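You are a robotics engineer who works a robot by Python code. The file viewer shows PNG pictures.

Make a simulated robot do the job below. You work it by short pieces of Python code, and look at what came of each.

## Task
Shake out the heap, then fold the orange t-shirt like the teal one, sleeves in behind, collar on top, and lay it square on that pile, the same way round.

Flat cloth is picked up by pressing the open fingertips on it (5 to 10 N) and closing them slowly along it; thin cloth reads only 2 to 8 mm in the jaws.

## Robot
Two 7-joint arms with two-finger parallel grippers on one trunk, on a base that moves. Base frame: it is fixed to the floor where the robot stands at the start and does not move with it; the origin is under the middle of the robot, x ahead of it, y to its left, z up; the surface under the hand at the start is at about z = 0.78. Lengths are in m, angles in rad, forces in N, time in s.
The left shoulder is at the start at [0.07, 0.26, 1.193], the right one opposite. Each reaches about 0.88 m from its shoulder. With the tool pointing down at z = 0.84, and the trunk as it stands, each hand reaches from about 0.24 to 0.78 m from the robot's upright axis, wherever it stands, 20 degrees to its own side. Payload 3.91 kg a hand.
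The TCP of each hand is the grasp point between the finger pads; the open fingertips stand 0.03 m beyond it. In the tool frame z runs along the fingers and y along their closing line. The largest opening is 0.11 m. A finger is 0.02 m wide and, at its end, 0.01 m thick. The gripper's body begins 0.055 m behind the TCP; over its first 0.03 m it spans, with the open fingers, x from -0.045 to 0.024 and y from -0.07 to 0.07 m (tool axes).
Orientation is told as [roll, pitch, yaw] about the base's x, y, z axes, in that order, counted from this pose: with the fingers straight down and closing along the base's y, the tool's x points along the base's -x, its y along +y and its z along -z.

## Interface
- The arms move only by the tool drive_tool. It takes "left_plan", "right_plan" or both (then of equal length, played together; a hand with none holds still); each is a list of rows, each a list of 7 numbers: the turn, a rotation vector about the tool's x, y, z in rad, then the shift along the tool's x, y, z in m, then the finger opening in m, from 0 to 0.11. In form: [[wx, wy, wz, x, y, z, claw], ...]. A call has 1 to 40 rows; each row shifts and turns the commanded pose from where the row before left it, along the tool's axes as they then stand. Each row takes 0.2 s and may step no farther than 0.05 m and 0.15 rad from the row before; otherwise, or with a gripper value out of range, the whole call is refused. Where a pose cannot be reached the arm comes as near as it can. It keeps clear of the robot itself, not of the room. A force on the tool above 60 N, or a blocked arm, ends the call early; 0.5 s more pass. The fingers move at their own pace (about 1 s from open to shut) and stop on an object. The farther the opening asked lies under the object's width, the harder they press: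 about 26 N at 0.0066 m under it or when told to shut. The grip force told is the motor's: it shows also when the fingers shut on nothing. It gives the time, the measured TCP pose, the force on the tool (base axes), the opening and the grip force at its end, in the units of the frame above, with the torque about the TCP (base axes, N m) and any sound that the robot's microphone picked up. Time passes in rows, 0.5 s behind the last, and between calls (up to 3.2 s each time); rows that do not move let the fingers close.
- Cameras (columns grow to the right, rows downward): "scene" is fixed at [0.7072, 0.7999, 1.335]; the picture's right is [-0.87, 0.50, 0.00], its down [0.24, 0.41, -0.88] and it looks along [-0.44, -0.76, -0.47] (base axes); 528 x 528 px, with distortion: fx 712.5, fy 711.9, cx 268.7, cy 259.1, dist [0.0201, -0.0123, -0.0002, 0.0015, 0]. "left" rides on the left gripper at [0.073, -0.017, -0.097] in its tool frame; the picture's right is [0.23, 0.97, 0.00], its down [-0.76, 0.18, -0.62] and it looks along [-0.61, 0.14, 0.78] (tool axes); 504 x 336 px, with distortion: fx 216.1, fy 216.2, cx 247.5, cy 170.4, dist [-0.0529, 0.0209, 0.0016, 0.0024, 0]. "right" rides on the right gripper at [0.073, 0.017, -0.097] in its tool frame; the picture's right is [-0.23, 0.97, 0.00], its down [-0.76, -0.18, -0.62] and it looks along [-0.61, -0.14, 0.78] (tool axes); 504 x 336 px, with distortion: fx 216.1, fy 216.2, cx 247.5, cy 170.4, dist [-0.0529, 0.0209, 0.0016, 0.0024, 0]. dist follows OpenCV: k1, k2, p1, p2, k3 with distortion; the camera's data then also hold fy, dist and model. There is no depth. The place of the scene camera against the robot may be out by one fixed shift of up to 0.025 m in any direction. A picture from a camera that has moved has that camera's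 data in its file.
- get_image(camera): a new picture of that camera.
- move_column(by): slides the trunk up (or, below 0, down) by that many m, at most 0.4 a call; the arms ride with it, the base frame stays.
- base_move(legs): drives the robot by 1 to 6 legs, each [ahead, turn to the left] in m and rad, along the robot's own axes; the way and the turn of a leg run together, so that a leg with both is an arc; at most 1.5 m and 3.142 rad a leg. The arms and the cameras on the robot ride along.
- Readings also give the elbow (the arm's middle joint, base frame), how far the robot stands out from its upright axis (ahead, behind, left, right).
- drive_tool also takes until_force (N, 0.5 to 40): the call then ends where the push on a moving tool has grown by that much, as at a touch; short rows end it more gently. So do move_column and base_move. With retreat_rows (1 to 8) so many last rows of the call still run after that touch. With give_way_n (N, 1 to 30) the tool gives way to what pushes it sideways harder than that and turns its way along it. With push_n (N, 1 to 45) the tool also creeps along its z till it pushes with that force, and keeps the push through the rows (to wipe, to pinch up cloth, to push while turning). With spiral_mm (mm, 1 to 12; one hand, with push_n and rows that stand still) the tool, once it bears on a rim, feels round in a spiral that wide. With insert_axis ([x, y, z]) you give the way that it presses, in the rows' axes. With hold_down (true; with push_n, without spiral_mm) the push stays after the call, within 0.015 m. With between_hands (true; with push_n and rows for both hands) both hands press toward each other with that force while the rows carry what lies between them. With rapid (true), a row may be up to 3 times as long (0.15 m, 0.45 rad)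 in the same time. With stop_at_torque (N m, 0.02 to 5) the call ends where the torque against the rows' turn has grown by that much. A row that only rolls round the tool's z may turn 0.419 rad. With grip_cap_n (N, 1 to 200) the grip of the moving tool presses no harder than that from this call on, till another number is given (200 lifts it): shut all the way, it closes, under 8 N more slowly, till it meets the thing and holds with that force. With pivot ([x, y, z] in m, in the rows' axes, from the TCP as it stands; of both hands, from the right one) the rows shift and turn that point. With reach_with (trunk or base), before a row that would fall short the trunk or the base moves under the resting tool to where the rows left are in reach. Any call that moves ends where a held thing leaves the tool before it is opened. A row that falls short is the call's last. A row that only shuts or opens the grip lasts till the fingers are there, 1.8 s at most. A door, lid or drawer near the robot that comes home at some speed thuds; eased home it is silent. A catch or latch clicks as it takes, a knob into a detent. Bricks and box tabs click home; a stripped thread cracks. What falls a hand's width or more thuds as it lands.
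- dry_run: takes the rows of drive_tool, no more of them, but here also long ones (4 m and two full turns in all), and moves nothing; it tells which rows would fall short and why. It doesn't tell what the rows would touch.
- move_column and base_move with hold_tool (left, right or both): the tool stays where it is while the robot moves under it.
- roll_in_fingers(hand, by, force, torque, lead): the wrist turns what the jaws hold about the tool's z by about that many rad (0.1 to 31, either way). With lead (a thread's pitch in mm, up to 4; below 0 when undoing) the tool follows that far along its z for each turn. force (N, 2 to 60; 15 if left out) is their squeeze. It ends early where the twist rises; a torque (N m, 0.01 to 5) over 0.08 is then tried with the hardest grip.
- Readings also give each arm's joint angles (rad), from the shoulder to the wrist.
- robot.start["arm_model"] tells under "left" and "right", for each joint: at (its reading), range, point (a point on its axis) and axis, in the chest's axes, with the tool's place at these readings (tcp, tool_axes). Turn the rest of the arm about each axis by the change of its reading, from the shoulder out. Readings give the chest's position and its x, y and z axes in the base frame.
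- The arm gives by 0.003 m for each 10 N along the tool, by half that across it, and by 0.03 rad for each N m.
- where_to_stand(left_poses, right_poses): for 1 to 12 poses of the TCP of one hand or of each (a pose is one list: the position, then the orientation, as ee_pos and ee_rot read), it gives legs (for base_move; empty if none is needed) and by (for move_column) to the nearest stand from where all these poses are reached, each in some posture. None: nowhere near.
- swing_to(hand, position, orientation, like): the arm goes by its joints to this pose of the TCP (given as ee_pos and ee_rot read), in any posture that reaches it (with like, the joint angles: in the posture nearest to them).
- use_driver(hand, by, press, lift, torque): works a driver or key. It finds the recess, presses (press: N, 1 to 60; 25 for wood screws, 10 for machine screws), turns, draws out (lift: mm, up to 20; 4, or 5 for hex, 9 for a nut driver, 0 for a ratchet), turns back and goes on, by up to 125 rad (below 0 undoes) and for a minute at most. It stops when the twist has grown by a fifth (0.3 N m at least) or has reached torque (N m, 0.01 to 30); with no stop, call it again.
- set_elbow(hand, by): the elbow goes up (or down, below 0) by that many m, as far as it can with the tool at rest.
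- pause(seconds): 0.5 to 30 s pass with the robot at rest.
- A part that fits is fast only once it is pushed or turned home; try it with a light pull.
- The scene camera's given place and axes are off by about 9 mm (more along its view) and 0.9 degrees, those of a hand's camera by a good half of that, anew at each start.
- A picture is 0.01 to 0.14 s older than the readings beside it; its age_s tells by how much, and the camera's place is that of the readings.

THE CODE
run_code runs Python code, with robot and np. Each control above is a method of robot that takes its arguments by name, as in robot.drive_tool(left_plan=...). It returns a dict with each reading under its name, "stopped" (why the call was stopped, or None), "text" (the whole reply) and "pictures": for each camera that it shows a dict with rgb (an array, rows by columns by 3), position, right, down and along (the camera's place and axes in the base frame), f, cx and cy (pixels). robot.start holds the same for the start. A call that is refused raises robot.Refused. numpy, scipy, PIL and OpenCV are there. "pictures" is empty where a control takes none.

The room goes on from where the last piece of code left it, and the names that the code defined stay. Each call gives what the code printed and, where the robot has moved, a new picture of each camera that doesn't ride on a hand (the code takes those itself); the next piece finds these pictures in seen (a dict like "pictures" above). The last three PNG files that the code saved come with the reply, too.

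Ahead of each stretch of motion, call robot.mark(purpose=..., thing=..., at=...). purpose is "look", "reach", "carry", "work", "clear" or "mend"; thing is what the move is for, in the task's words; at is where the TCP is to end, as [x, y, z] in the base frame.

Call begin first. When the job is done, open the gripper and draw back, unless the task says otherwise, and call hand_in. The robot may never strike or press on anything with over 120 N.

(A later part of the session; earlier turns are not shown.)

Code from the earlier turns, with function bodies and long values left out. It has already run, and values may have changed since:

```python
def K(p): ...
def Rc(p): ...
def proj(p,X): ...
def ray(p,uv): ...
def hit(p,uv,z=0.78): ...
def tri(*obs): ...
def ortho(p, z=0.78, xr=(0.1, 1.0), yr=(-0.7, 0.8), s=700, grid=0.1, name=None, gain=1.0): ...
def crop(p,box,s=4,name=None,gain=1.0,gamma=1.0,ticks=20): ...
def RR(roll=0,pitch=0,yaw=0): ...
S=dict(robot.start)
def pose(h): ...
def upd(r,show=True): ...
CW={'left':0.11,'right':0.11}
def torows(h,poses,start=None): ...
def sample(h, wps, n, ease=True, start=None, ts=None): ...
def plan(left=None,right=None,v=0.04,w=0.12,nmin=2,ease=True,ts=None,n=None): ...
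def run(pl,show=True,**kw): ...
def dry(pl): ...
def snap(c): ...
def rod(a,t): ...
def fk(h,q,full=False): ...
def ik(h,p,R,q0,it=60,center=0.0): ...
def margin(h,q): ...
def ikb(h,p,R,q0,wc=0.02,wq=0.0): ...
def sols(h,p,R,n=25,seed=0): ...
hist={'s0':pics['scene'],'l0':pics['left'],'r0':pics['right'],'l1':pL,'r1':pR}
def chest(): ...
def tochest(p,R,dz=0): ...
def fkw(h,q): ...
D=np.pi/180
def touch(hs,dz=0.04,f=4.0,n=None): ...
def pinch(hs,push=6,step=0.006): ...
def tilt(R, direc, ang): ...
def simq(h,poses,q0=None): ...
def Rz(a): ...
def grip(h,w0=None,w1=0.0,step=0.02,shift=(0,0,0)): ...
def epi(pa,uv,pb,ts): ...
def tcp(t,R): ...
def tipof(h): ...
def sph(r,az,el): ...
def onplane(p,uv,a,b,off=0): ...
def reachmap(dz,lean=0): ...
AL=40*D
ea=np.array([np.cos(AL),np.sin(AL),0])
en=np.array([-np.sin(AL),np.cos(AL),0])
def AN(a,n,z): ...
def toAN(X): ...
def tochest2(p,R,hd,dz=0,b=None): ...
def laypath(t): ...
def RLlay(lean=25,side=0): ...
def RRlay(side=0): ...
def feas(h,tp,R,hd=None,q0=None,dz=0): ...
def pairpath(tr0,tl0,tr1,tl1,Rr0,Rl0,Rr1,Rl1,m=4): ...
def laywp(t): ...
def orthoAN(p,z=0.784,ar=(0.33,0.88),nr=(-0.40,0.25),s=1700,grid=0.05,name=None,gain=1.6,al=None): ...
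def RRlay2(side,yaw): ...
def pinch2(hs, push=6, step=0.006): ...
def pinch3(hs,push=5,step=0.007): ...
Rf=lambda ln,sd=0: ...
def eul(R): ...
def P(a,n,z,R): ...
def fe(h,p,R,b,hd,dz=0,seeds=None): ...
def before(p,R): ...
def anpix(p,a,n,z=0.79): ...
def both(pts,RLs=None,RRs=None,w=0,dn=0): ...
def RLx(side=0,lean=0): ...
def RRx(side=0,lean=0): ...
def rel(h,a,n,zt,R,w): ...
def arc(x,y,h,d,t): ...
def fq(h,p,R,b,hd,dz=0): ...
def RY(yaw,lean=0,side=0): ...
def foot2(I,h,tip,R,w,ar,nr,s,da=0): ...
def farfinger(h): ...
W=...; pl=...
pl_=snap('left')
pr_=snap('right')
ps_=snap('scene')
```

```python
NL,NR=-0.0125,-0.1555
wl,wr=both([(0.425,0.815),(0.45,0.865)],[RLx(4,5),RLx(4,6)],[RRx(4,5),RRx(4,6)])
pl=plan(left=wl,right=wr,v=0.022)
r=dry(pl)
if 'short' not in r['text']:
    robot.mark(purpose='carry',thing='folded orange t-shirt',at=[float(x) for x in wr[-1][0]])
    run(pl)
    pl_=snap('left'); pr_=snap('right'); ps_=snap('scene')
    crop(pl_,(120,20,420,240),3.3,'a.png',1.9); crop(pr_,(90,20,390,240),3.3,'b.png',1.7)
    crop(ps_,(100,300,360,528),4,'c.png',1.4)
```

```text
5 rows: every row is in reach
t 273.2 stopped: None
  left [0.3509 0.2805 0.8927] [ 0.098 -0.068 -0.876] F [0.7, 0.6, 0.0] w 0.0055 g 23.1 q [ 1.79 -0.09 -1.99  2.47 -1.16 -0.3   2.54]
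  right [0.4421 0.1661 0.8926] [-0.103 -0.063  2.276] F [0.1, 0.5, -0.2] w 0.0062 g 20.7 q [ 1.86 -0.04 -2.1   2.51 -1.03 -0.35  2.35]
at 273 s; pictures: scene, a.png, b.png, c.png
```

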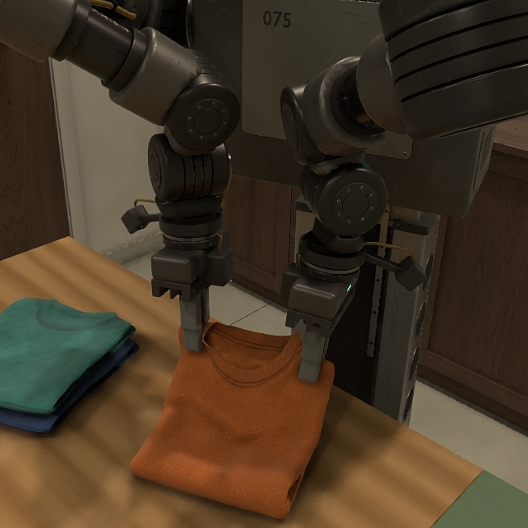

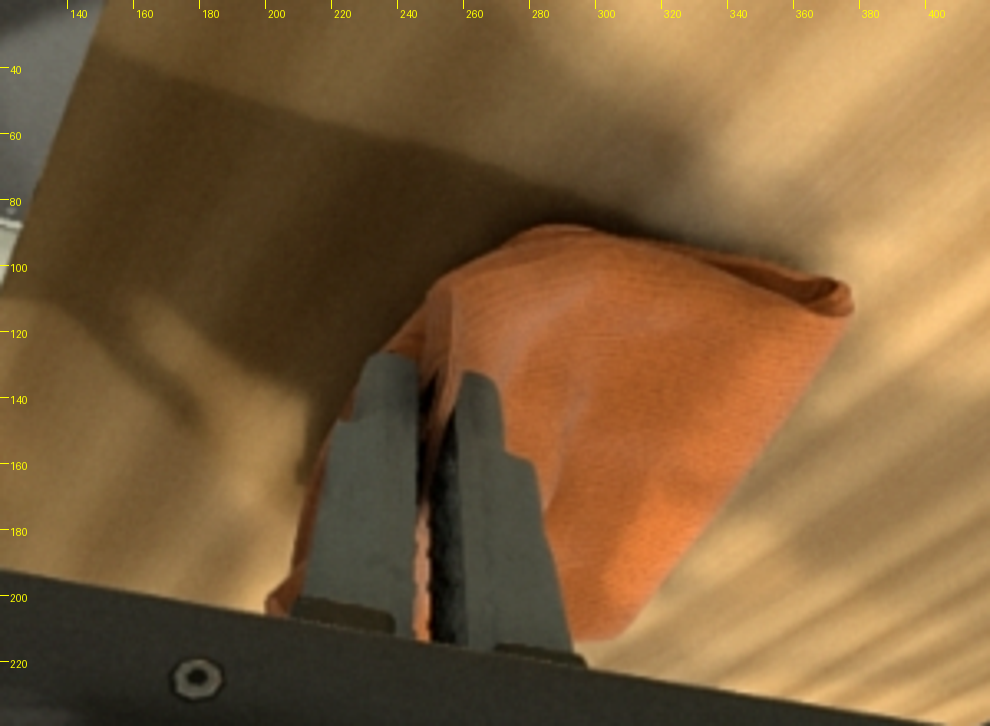

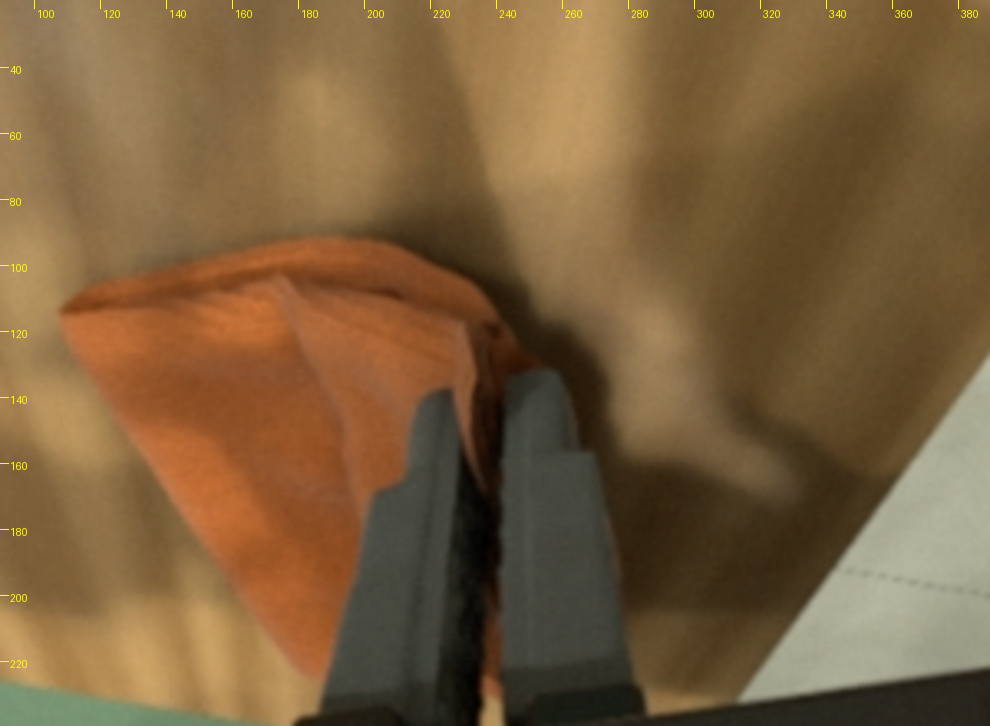

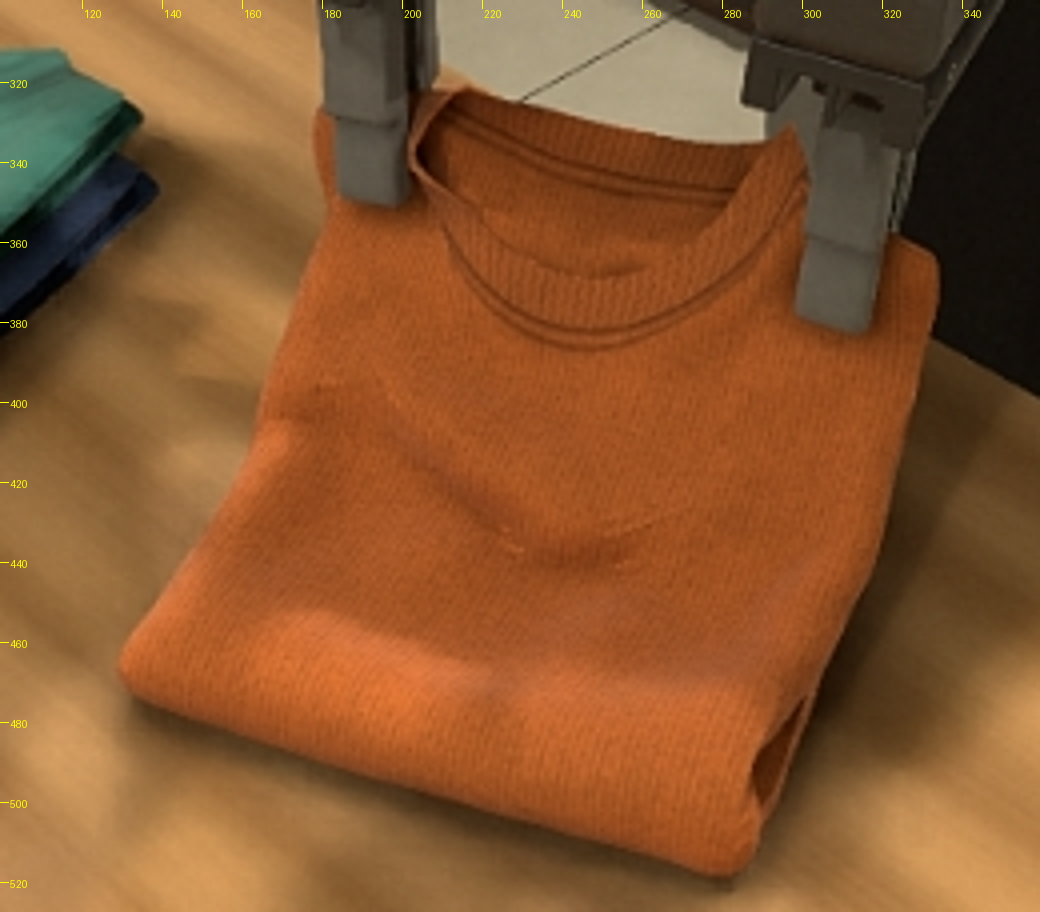

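```python
bx,by_,bh=S['robot x, y, heading']; DL,TN=-0.06,-34*D
x1,y1,h1=arc(bx,by_,bh,DL,TN)
def before2(p,R):
    A=Rz(-TN); return A@(np.array(p)-np.array([x1,y1,0]))+np.array([bx,by_,0]), A@R
HALF=0.0715
def pairpose(c,yaw,side=4,lean=0,half=HALF,w=0):
    # c: middle between the fingertips (base xyz), yaw: turn of the pair from the a axis
    A=Rz(yaw); out=[]
    for sg,Fx in((1,RLx),(-1,RRx)):
        R=A@Fx(side,lean); out.append((np.array(c)+sg*half*(A@en)-0.03*R[:,2],R,w))
    return out
cfin=AN(0.555,-0.376,1.04); cpre,_=before2(cfin,np.eye(3)); print(toAN(cpre))
seq=[pairpose(AN(0.495,-0.084,0.925),0,4,4),pairpose(AN(0.555,-0.084,0.995),3*D,4,2),pairpose(AN(0.64,-0.08,1.035),18*D,4,0),pairpose(cpre,-TN+1*D,4,0)]
wl=[s[0] for s in seq]; wr=[s[1] for s in seq]
pl=plan(left=wl,right=wr,v=0.028,w=0.08)
r=dry(pl)
if 'short' not in r['text']:
    robot.mark(purpose='carry',thing='folded orange t-shirt',at=[float(x) for x in wr[-1][0]])
    run(pl)
    pl_=snap('left'); pr_=snap('right'); ps_=snap('scene')
    crop(pl_,(0,0,504,336),2.2,'a.png',1.4); crop(pr_,(0,0,504,336),2.2,'b.png',1.4)
```

```text
[ 0.72562059 -0.08000722  1.04      ]
19 rows: every row is in reach
t 277.7 stopped: None
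  left [0.5355 0.4241 1.0698] [ 0.005 -0.068 -0.264] F [1.0, 0.4, -0.5] w 0.0055 g 22.7 q [ 2.08  0.16 -1.88  1.65 -1.25  0.44  2.16]
  right [0.6799 0.3848 1.0692] [-2.000e-03 -7.200e-02  2.875e+00] F [-0.4, 0.3, -0.7] w 0.006 g 21.2 q [ 2.11 -0.11 -2.35  1.09 -0.97  0.91  0.6 ]
at 278 s; pictures: scene, a.png, b.png
```

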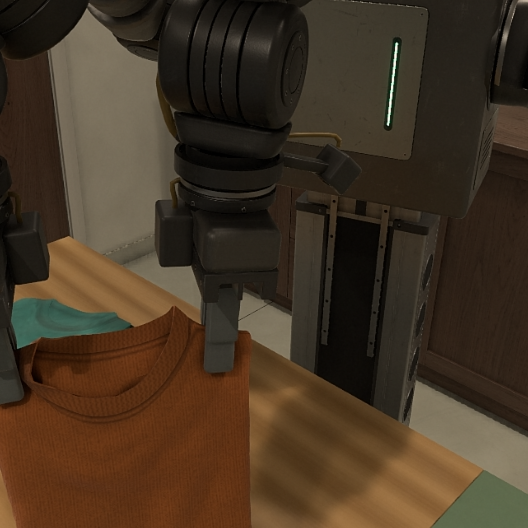

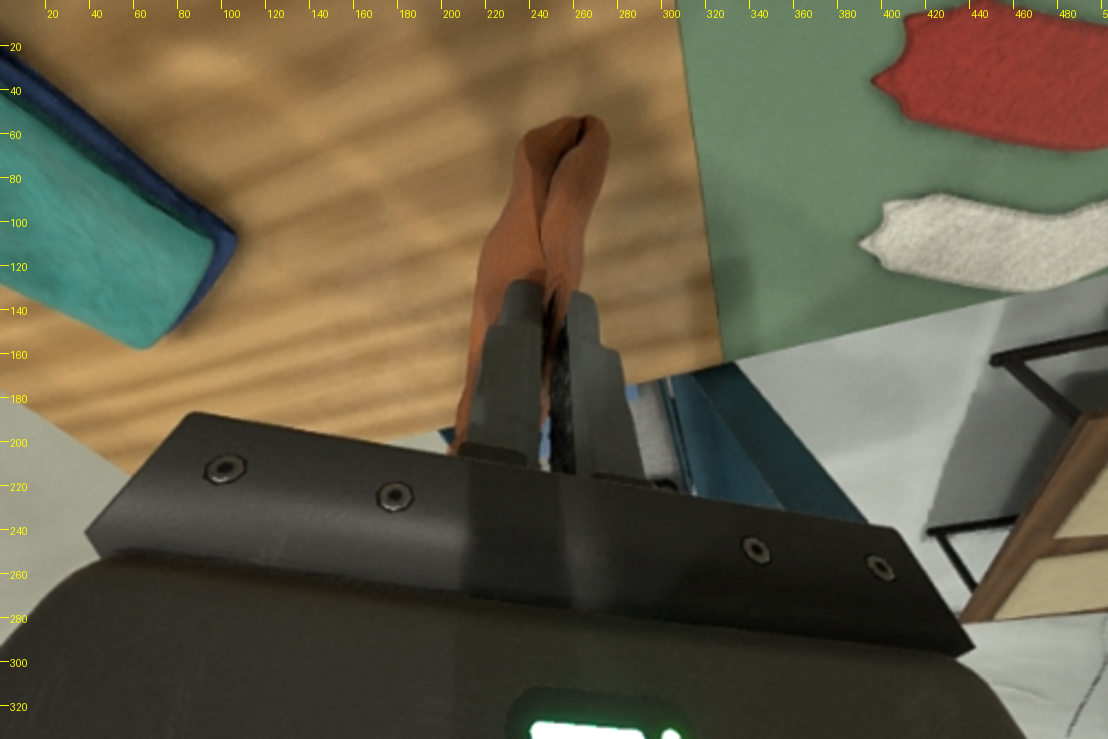

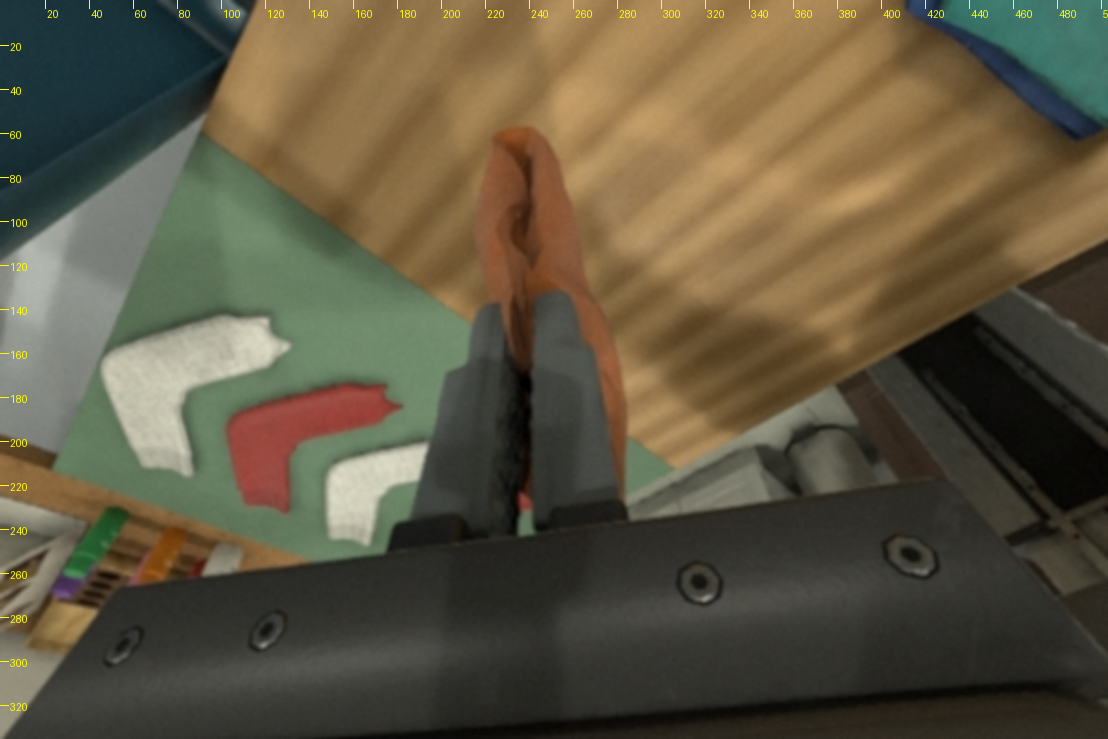

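```python
for h,p,uv in(('left',pl_,(264,53)),('right',pr_,(234,57))):
    t=pose(h)[0]
    for z in(0.84,0.86,0.88):
        X=hit(p,uv,z); print(h,z,np.round(Rz(AL-TN+1*D).T@(X-t),3))
robot.mark(purpose='carry',thing='folded orange t-shirt',at=[float(x) for x in pairpose(cfin,1*D)[1][0]])
r=upd(robot.base_move(legs=[[DL,float(TN)]]))
print(S['robot x, y, heading'],(x1,y1,h1))
for h in('left','right'):
    p,R=pose(h); print(h,np.round(toAN(p+0.03*R[:,2]),4))
pl_=snap('left'); pr_=snap('right'); ps_=snap('scene'); hist['p0l']=pl_; hist['p0r']=pr_; hist['p0s']=ps_
orthoAN(pl_,name='a.png',ar=(0.30,0.65),nr=(-0.55,-0.20),s=2700,z=0.815,grid=0.025)
orthoAN(pr_,name='b.png',ar=(0.30,0.65),nr=(-0.55,-0.20),s=2700,z=0.815,grid=0.025)
```

```text
left 0.84 [ 0.018  0.008 -0.23 ]
left 0.86 [ 0.016  0.012 -0.21 ]
left 0.88 [ 0.014  0.017 -0.19 ]
right 0.84 [ 0.016 -0.001 -0.229]
right 0.86 [ 0.014 -0.006 -0.209]
right 0.88 [ 0.012 -0.011 -0.189]
t 281.0 stopped: None
  left [0.6188 0.1265 1.07  ] [ 0.005 -0.068 -0.852] F [1.0, -0.1, -0.4] w 0.0055 g 22.4 q [ 2.08  0.17 -1.88  1.65 -1.25  0.44  2.17]
  right [0.7175 0.0141 1.0693] [-2.000e-03 -7.200e-02  2.286e+00] F [-0.1, 0.4, -0.3] w 0.006 g 20.5 q [ 2.11 -0.11 -2.35  1.09 -0.97  0.91  0.6 ]
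[0.0944, 0.0363, 0.047] (np.float64(0.09138658415525469), np.float64(0.03851095715760488), 0.04458805432192792)
left [ 0.5555 -0.3029  1.0401]
right [ 0.5587 -0.4482  1.0394]
at 281 s; pictures: scene, a.png, b.png
```

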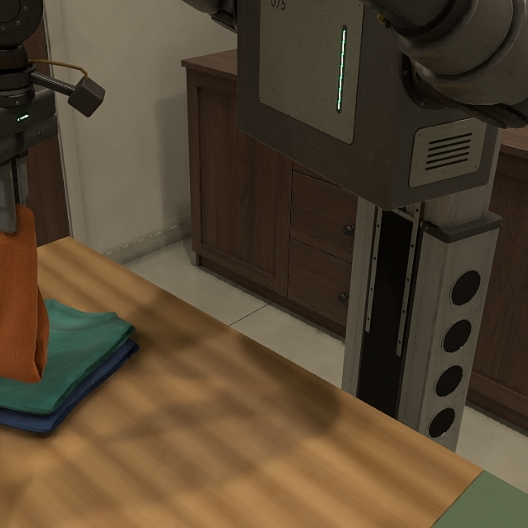

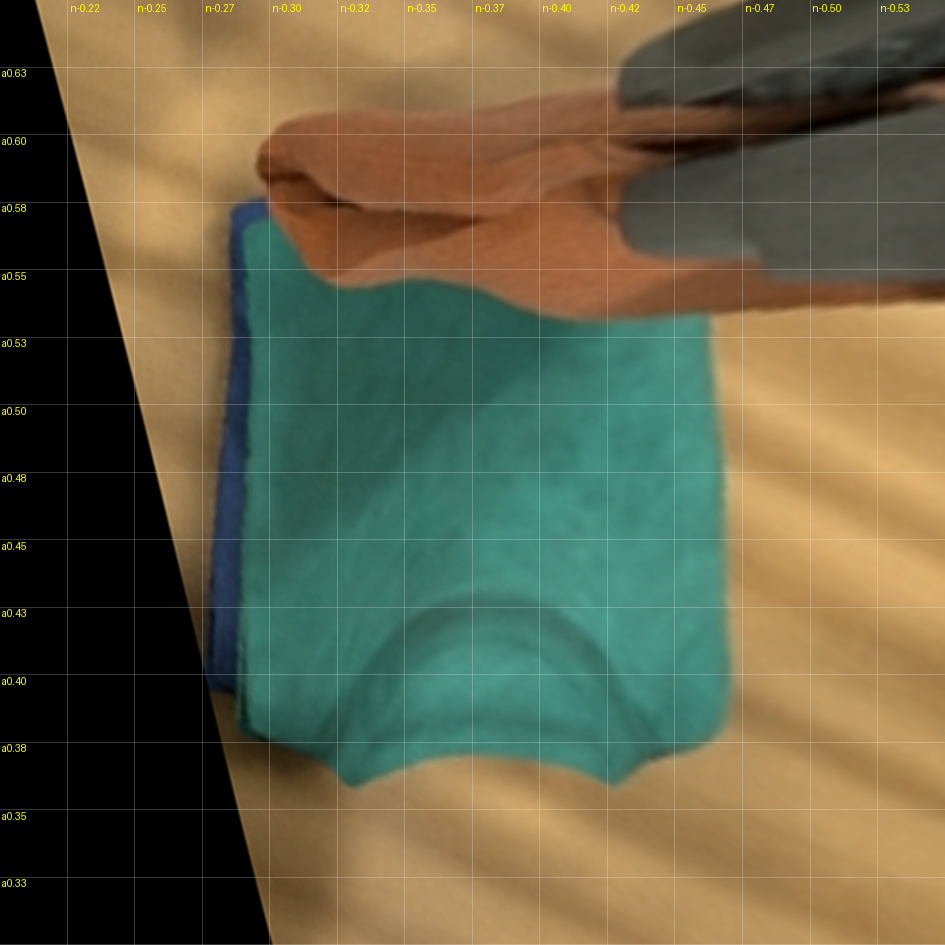

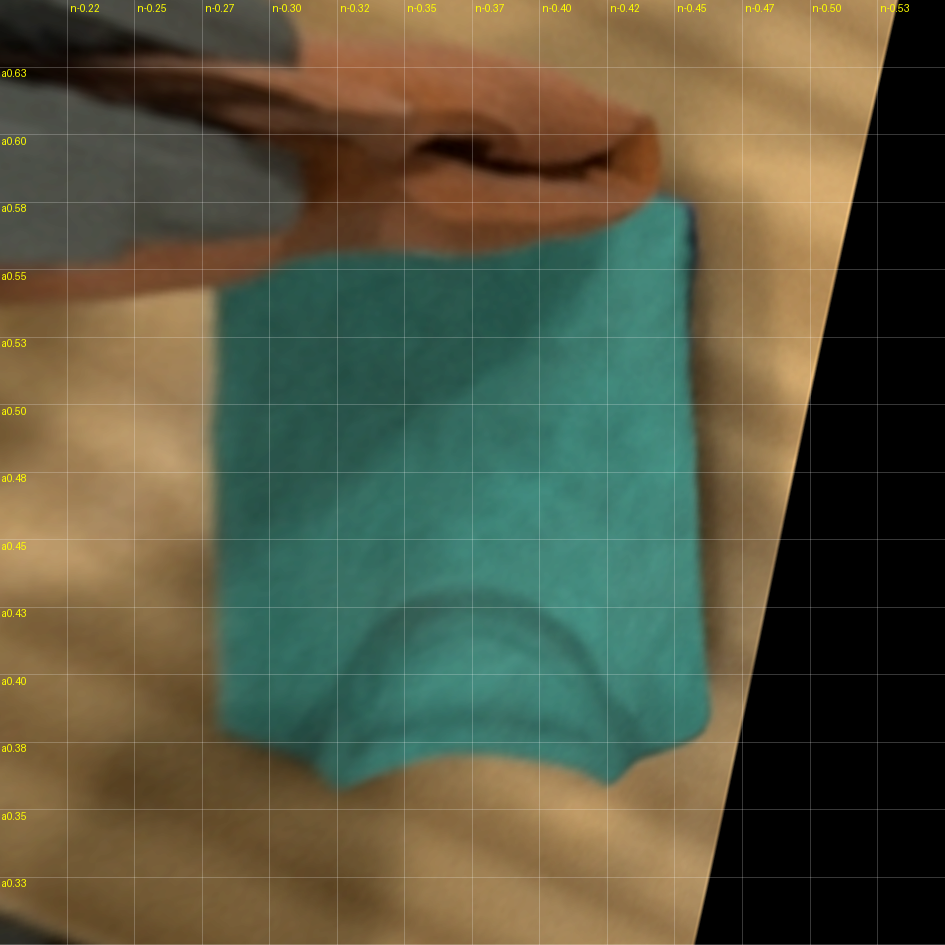

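```python
r=robot.get_image(camera='left'); upd(r); pl_=r['pictures']['left']; pr_=snap('right'); ps_=snap('scene')
print(S['robot x, y, heading'],CW)
for nm,l,r_ in [('Lneck',(0.358,-0.331),(0.357,-0.326)),('Rneck',(0.359,-0.427),(0.359,-0.425)),('Lsh',(0.379,-0.291),(0.381,-0.282)),('Rsh',(0.379,-0.468),(0.379,-0.461)),('collar front',(0.429,-0.381),(0.431,-0.374))]:
    X=tri((pl_,anpix(pl_,*l,z=0.815)),(pr_,anpix(pr_,*r_,z=0.815))); print(nm,np.round(toAN(X[0]),4),np.round(X[1],4))
ZT=0.818; AF=0.574; YAW=1.2*D
def lay(da,dz,side=4,lean=0,w=0,dn=0):
    return pairpose(AN(AF+da,-0.3755+da*np.tan(YAW)+dn,ZT+dz),YAW,side,lean,half=0.072,w=w)
full=[lay(-0.008,0.20),lay(-0.012,0.18),lay(-0.045,0.163,lean=2),lay(-0.09,0.128,lean=4),lay(-0.138,0.08,lean=5),lay(-0.165,0.04,lean=5),lay(-0.177,0.008,lean=5),lay(-0.205,0.006,lean=5,w=0.03)]
r=dry(plan(left=[s[0] for s in full],right=[s[1] for s in full],v=0.025))
crop(ps_,(0,180,260,460),3.6,'c.png',1.4)
```

```text
t None stopped: None
  left [0.6188 0.1265 1.07  ] [ 0.005 -0.068 -0.852] F [1.0, -0.1, -0.4] w 0.0055 g 22.4 q [ 2.08  0.17 -1.88  1.65 -1.25  0.44  2.17]
  right [0.7175 0.0141 1.0693] [-2.000e-03 -7.200e-02  2.286e+00] F [-0.1, 0.4, -0.3] w 0.006 g 20.5 q [ 2.11 -0.11 -2.35  1.09 -0.97  0.91  0.6 ]
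[0.0944, 0.0363, 0.047] {'left': 0.0, 'right': 0.0}
Lneck [ 0.3604 -0.3294  0.8206] [0.0004 0.0004]
Rneck [ 0.3602 -0.4257  0.8173] [0. 0.]
Lsh [ 0.3846 -0.289   0.8251] [0.001 0.001]
Rsh [ 0.3826 -0.4625  0.8228] [0.0001 0.0001]
collar front [ 0.4324 -0.3774  0.8228] [0.001 0.001]
17 rows: every row is in reach
at 281 s; pictures: scene, c.png
```

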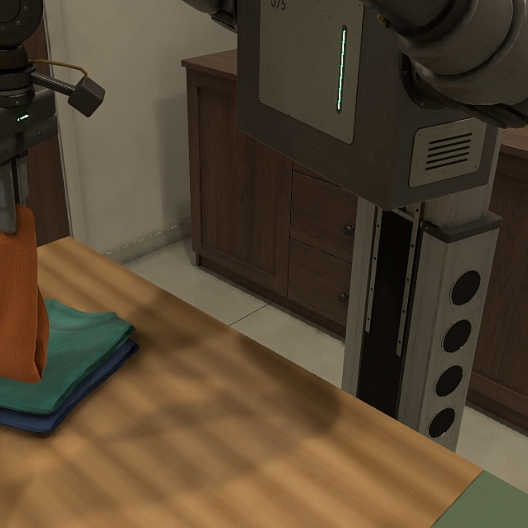

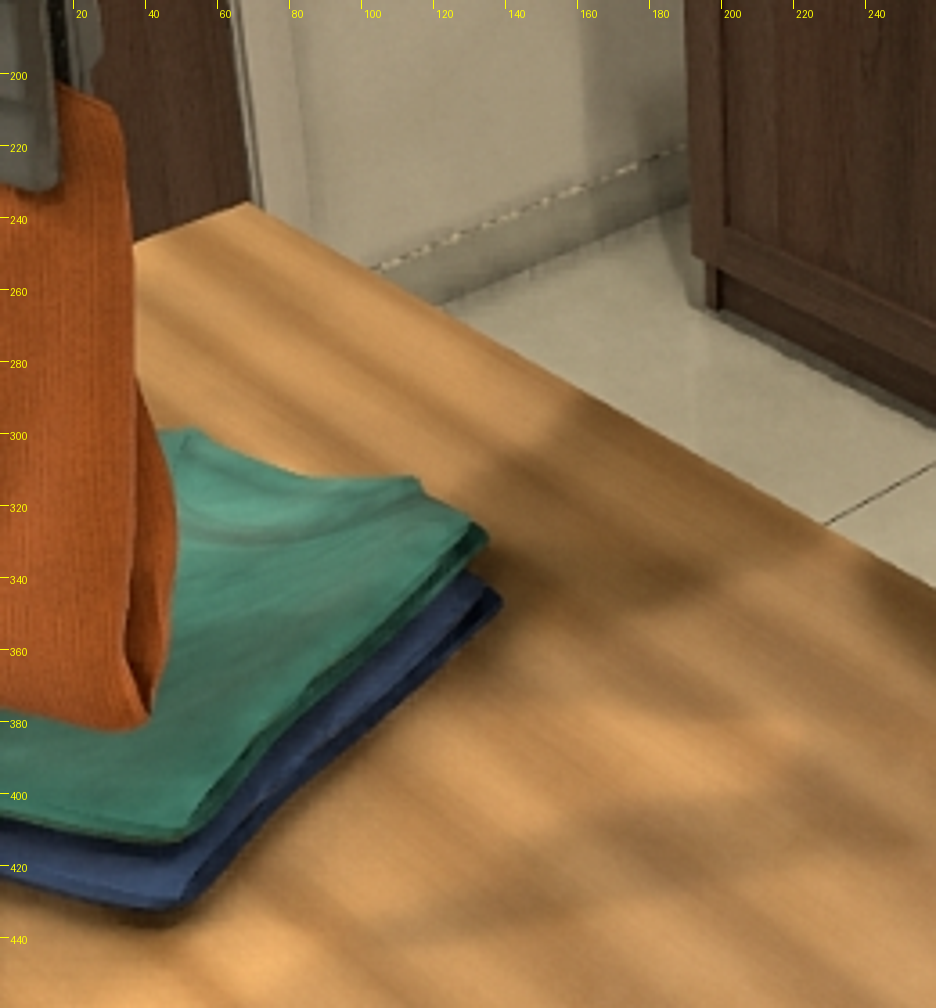

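```python
ZT=0.822
seq=[lay(-0.012,0.195),lay(-0.016,0.178),lay(-0.048,0.160,lean=2),lay(-0.09,0.128,lean=4)]
pl=plan(left=[s[0] for s in seq],right=[s[1] for s in seq],v=0.02)
r=dry(pl)
if 'short' not in r['text']:
    robot.mark(purpose='carry',thing='folded orange t-shirt',at=[float(x) for x in lay(-0.177,0.006,lean=5)[1][0]])
    run(pl)
    pl_=snap('left'); pr_=snap('right'); ps_=snap('scene')
    orthoAN(pl_,name='a.png',ar=(0.32,0.65),nr=(-0.52,-0.22),s=2800,z=0.825,grid=0.025)
    orthoAN(pr_,name='b.png',ar=(0.32,0.65),nr=(-0.52,-0.22),s=2800,z=0.825,grid=0.025)
    crop(ps_,(0,220,240,460),4,'c.png',1.4)
```

```text
10 rows: every row is in reach
t 283.6 stopped: None
  left [0.5627 0.0761 0.9794] [ 0.073 -0.075 -0.85 ] F [0.7, 0.2, -0.5] w 0.0055 g 23.2 q [ 1.96  0.03 -1.92  1.85 -1.16  0.18  2.48]
  right [ 0.6605 -0.0353  0.9799] [-0.068 -0.068  2.292] F [0.0, 0.5, -0.2] w 0.006 g 20.5 q [ 2.    0.18 -2.16  1.59 -0.95  0.42  0.76]
at 284 s; pictures: scene, a.png, b.png, c.png
```

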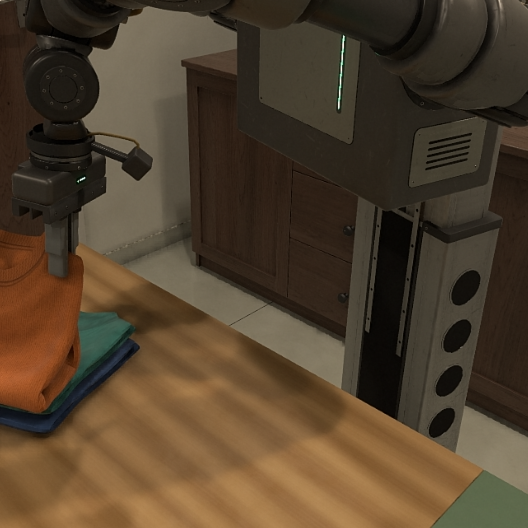

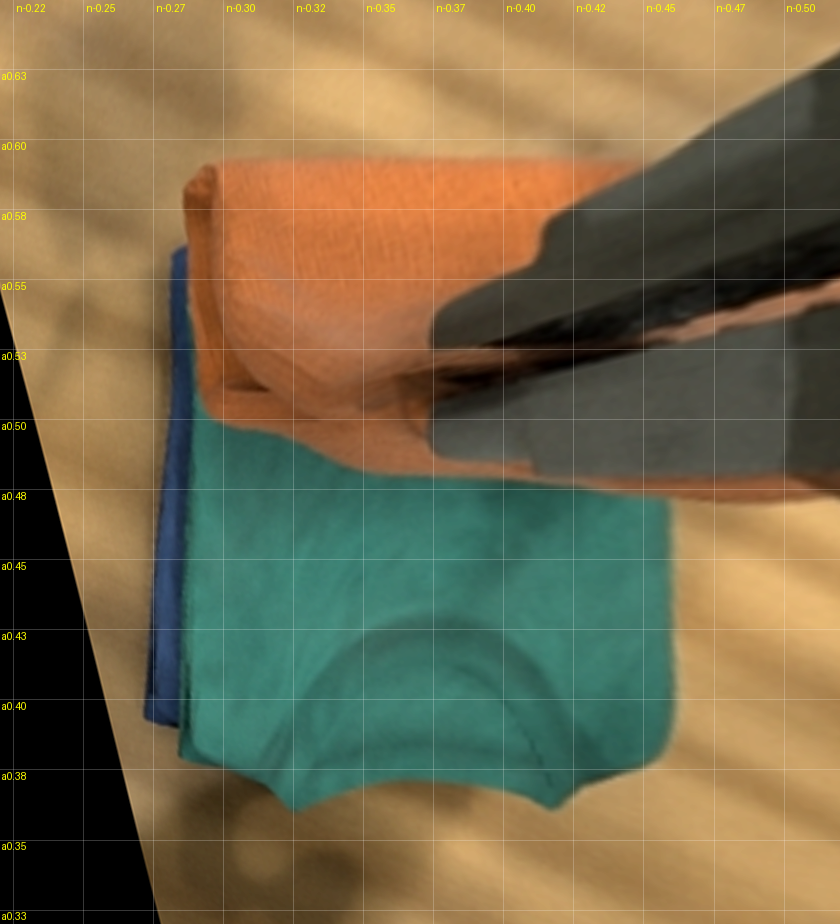

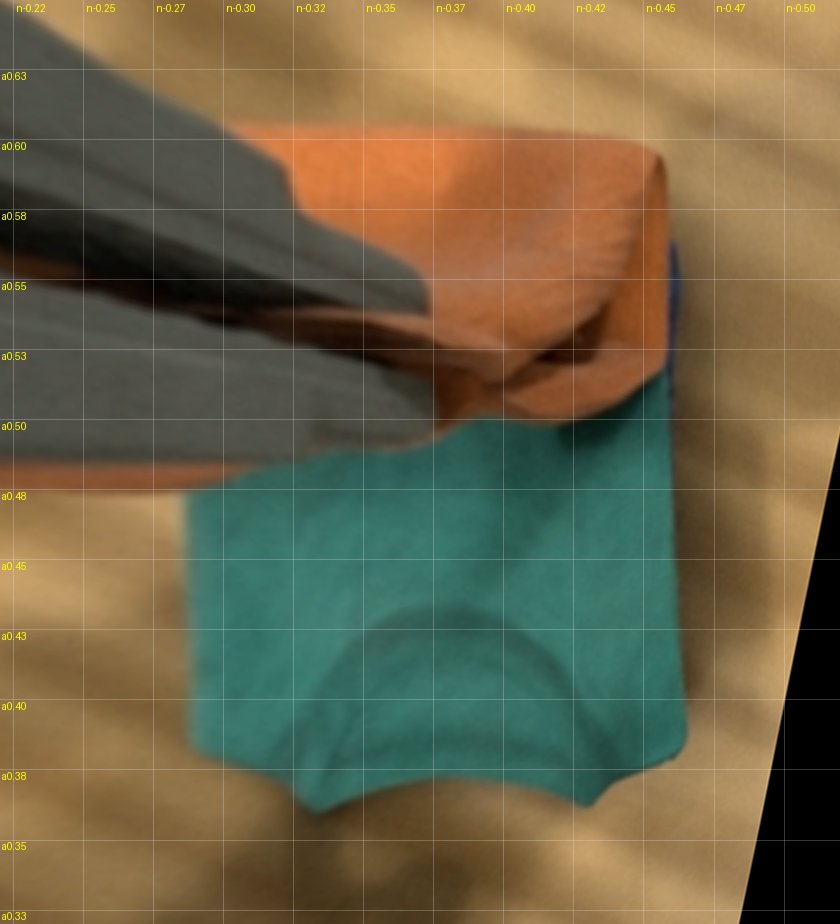

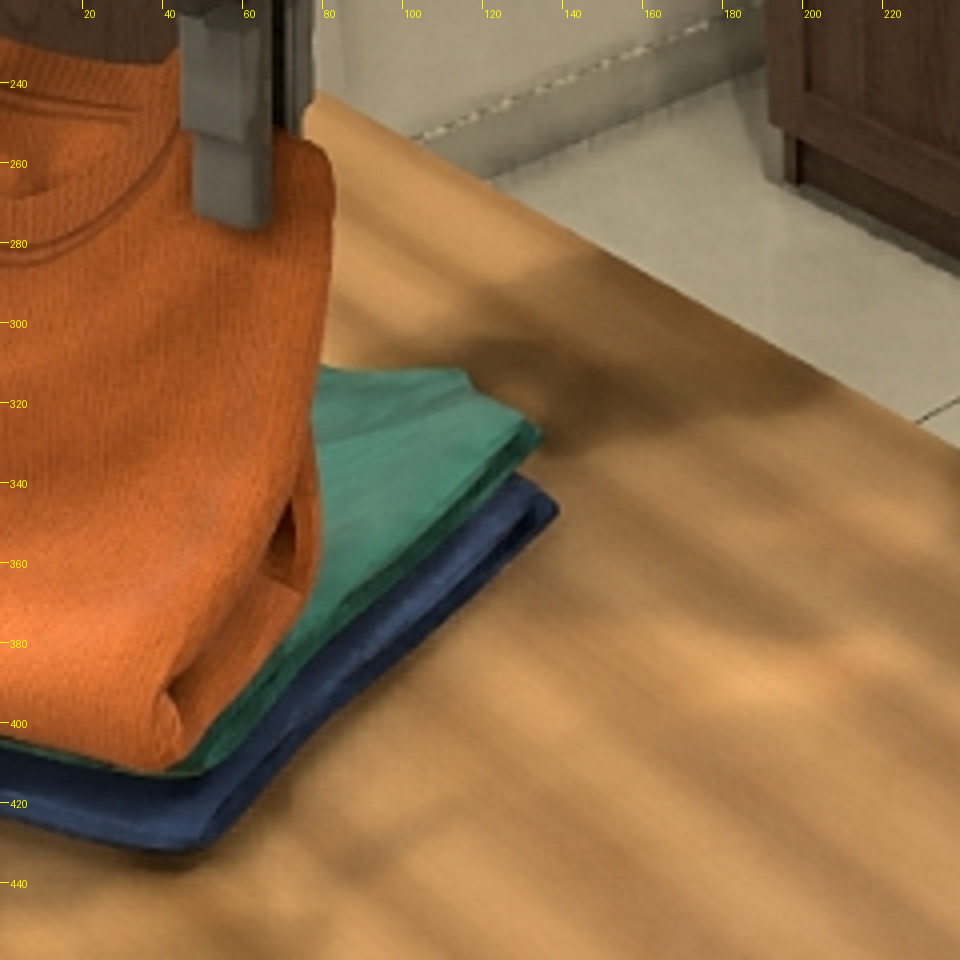

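```python
seq=[lay(-0.126,0.119,lean=6,dn=0.0005),lay(-0.152,0.08,lean=8,dn=0.001)]
pl=plan(left=[s[0] for s in seq],right=[s[1] for s in seq],v=0.018)
r=dry(pl)
if 'short' not in r['text']:
    run(pl)
    pl_=snap('left'); pr_=snap('right'); ps_=snap('scene')
    orthoAN(pl_,name='a.png',ar=(0.32,0.65),nr=(-0.52,-0.22),s=2800,z=0.83,grid=0.025)
    orthoAN(pr_,name='b.png',ar=(0.32,0.65),nr=(-0.52,-0.22),s=2800,z=0.83,grid=0.025)
    crop(ps_,(0,220,240,460),4,'c.png',1.4)
```

```text
6 rows: every row is in reach
t 285.6 stopped: None
  left [0.5141 0.0343 0.9321] [ 0.133 -0.063 -0.853] F [0.4, 0.2, -0.2] w 0.0055 g 23.2 q [ 1.89 -0.14 -1.93  1.9  -1.18  0.06  2.7 ]
  right [ 0.6107 -0.0768  0.9319] [-0.141 -0.071  2.286] F [0.2, 0.1, -0.1] w 0.006 g 20.5 q [ 1.95  0.35 -2.18  1.9  -0.87  0.13  0.85]
at 286 s; pictures: scene, a.png, b.png, c.png
```

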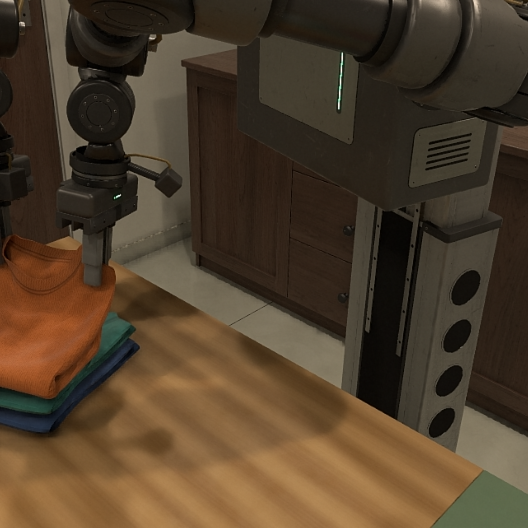

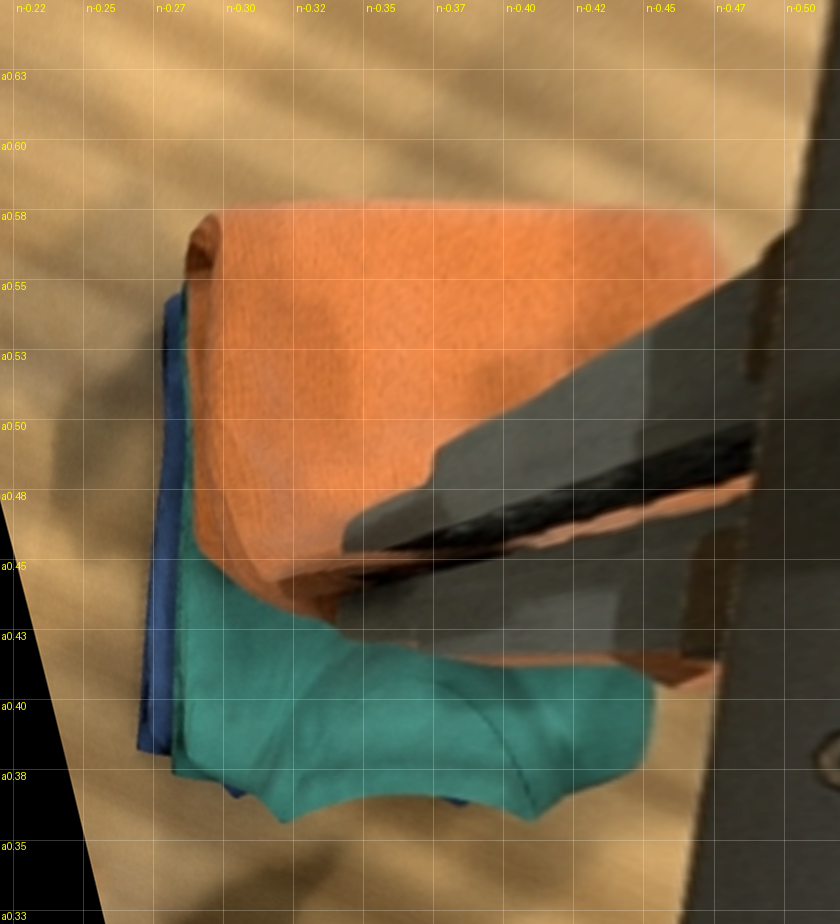

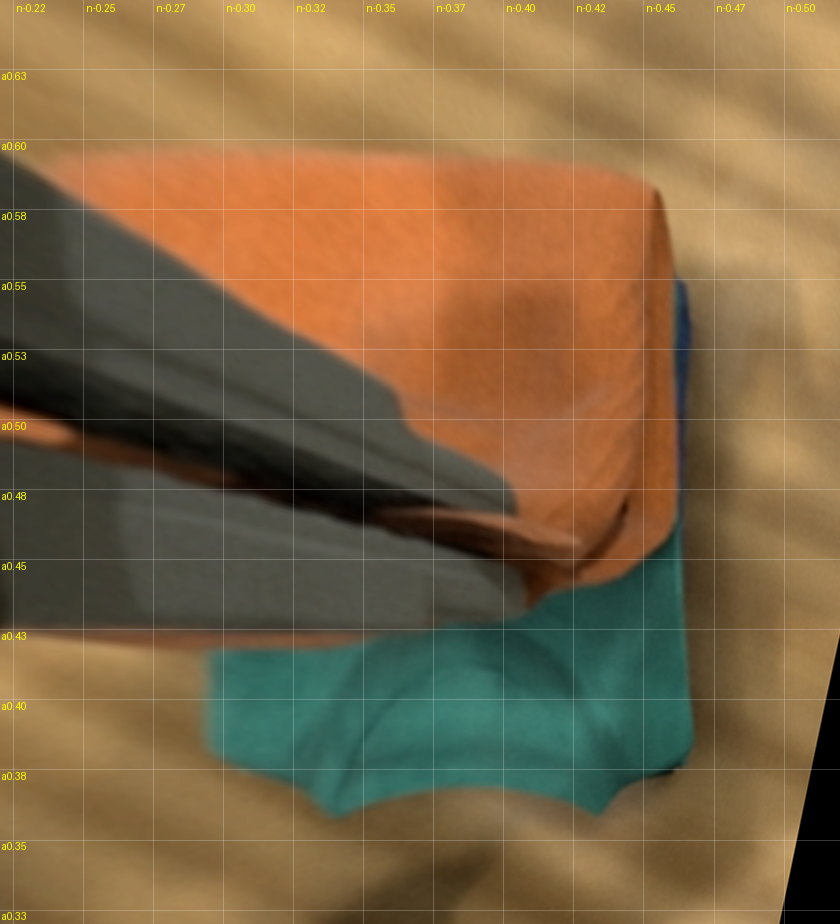

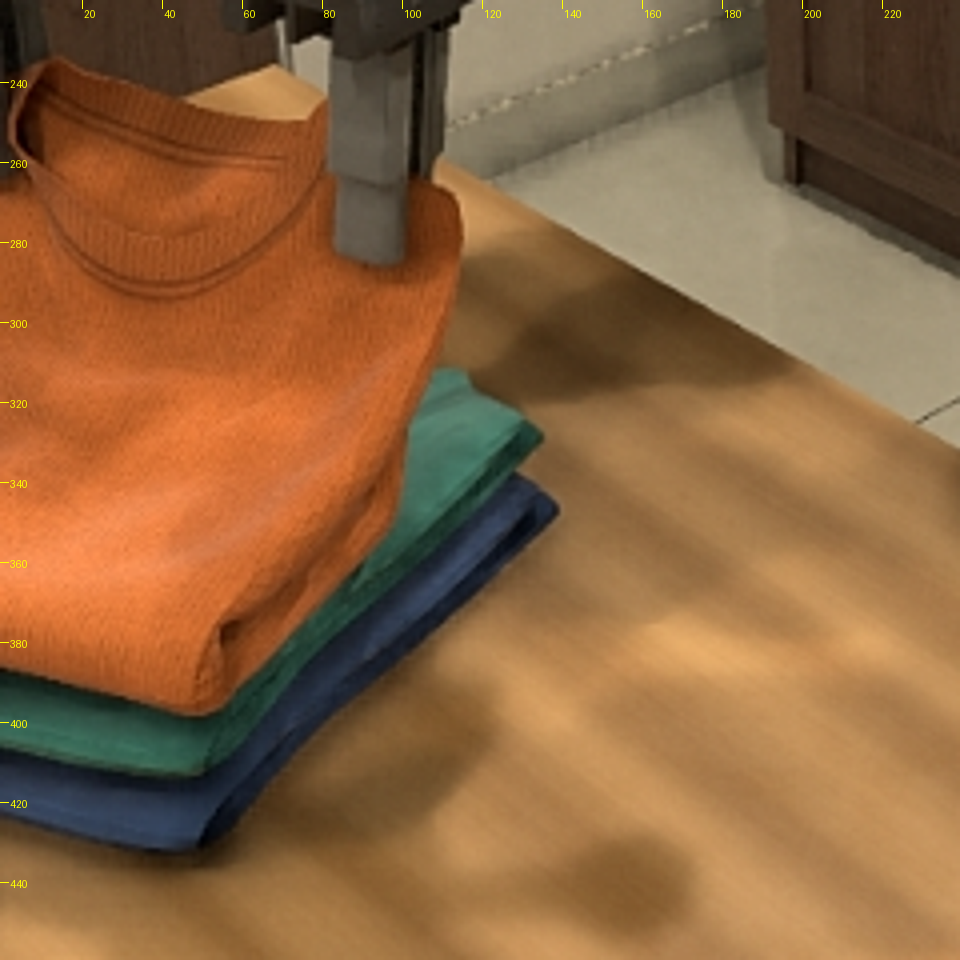

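```python
ok=None
for L in (22,18,14,10):
    seq=[lay(-0.168,0.046,lean=(8+L)/2,dn=0.001),lay(-0.178,0.014,lean=L,dn=0.001)]
    ext=seq+[lay(-0.195,0.014,lean=L,dn=0.001,w=0.03),lay(-0.20,0.06,lean=L,dn=0.001,w=0.03)]
    print(L); r=dry(plan(left=[s[0] for s in ext],right=[s[1] for s in ext],v=0.018,w=0.06))
    if 'short' not in r['text']: ok=L; break
if ok:
    run(plan(left=[s[0] for s in seq],right=[s[1] for s in seq],v=0.016,w=0.06))
    pl_=snap('left'); pr_=snap('right'); ps_=snap('scene')
    orthoAN(pl_,name='a.png',ar=(0.32,0.65),nr=(-0.52,-0.22),s=2800,z=0.83,grid=0.025)
    orthoAN(pr_,name='b.png',ar=(0.32,0.65),nr=(-0.52,-0.22),s=2800,z=0.83,grid=0.025)
    crop(ps_,(0,220,240,460),4,'c.png',1.4)
```

```text
22
12 rows: left hand would fall short: row 8 (row 8: joint 2, 5 at its end (1 is at the shoulder); short by 0.008 m and 0.0 rad; the last pose is in reach with the trunk moved by -0.05 m; with reach_with the robot looks for a place from which the rows are in reach)
18
12 rows: every row is in reach
t 291.4 stopped: None
  left [0.4906 0.0148 0.8646] [ 0.321 -0.071 -0.854] F [1.0, -0.3, 2.4] w 0.0055 g 23.0 q [ 1.79 -0.39 -2.08  1.85 -1.24 -0.11  2.89]
  right [ 0.5893 -0.0967  0.865 ] [-0.316 -0.071  2.288] F [-0.2, 0.2, 2.1] w 0.006 g 21.0 q [ 1.75  0.51 -2.17  2.04 -0.77 -0.25  0.76]
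at 292 s; pictures: scene, a.png, b.png, c.png
```

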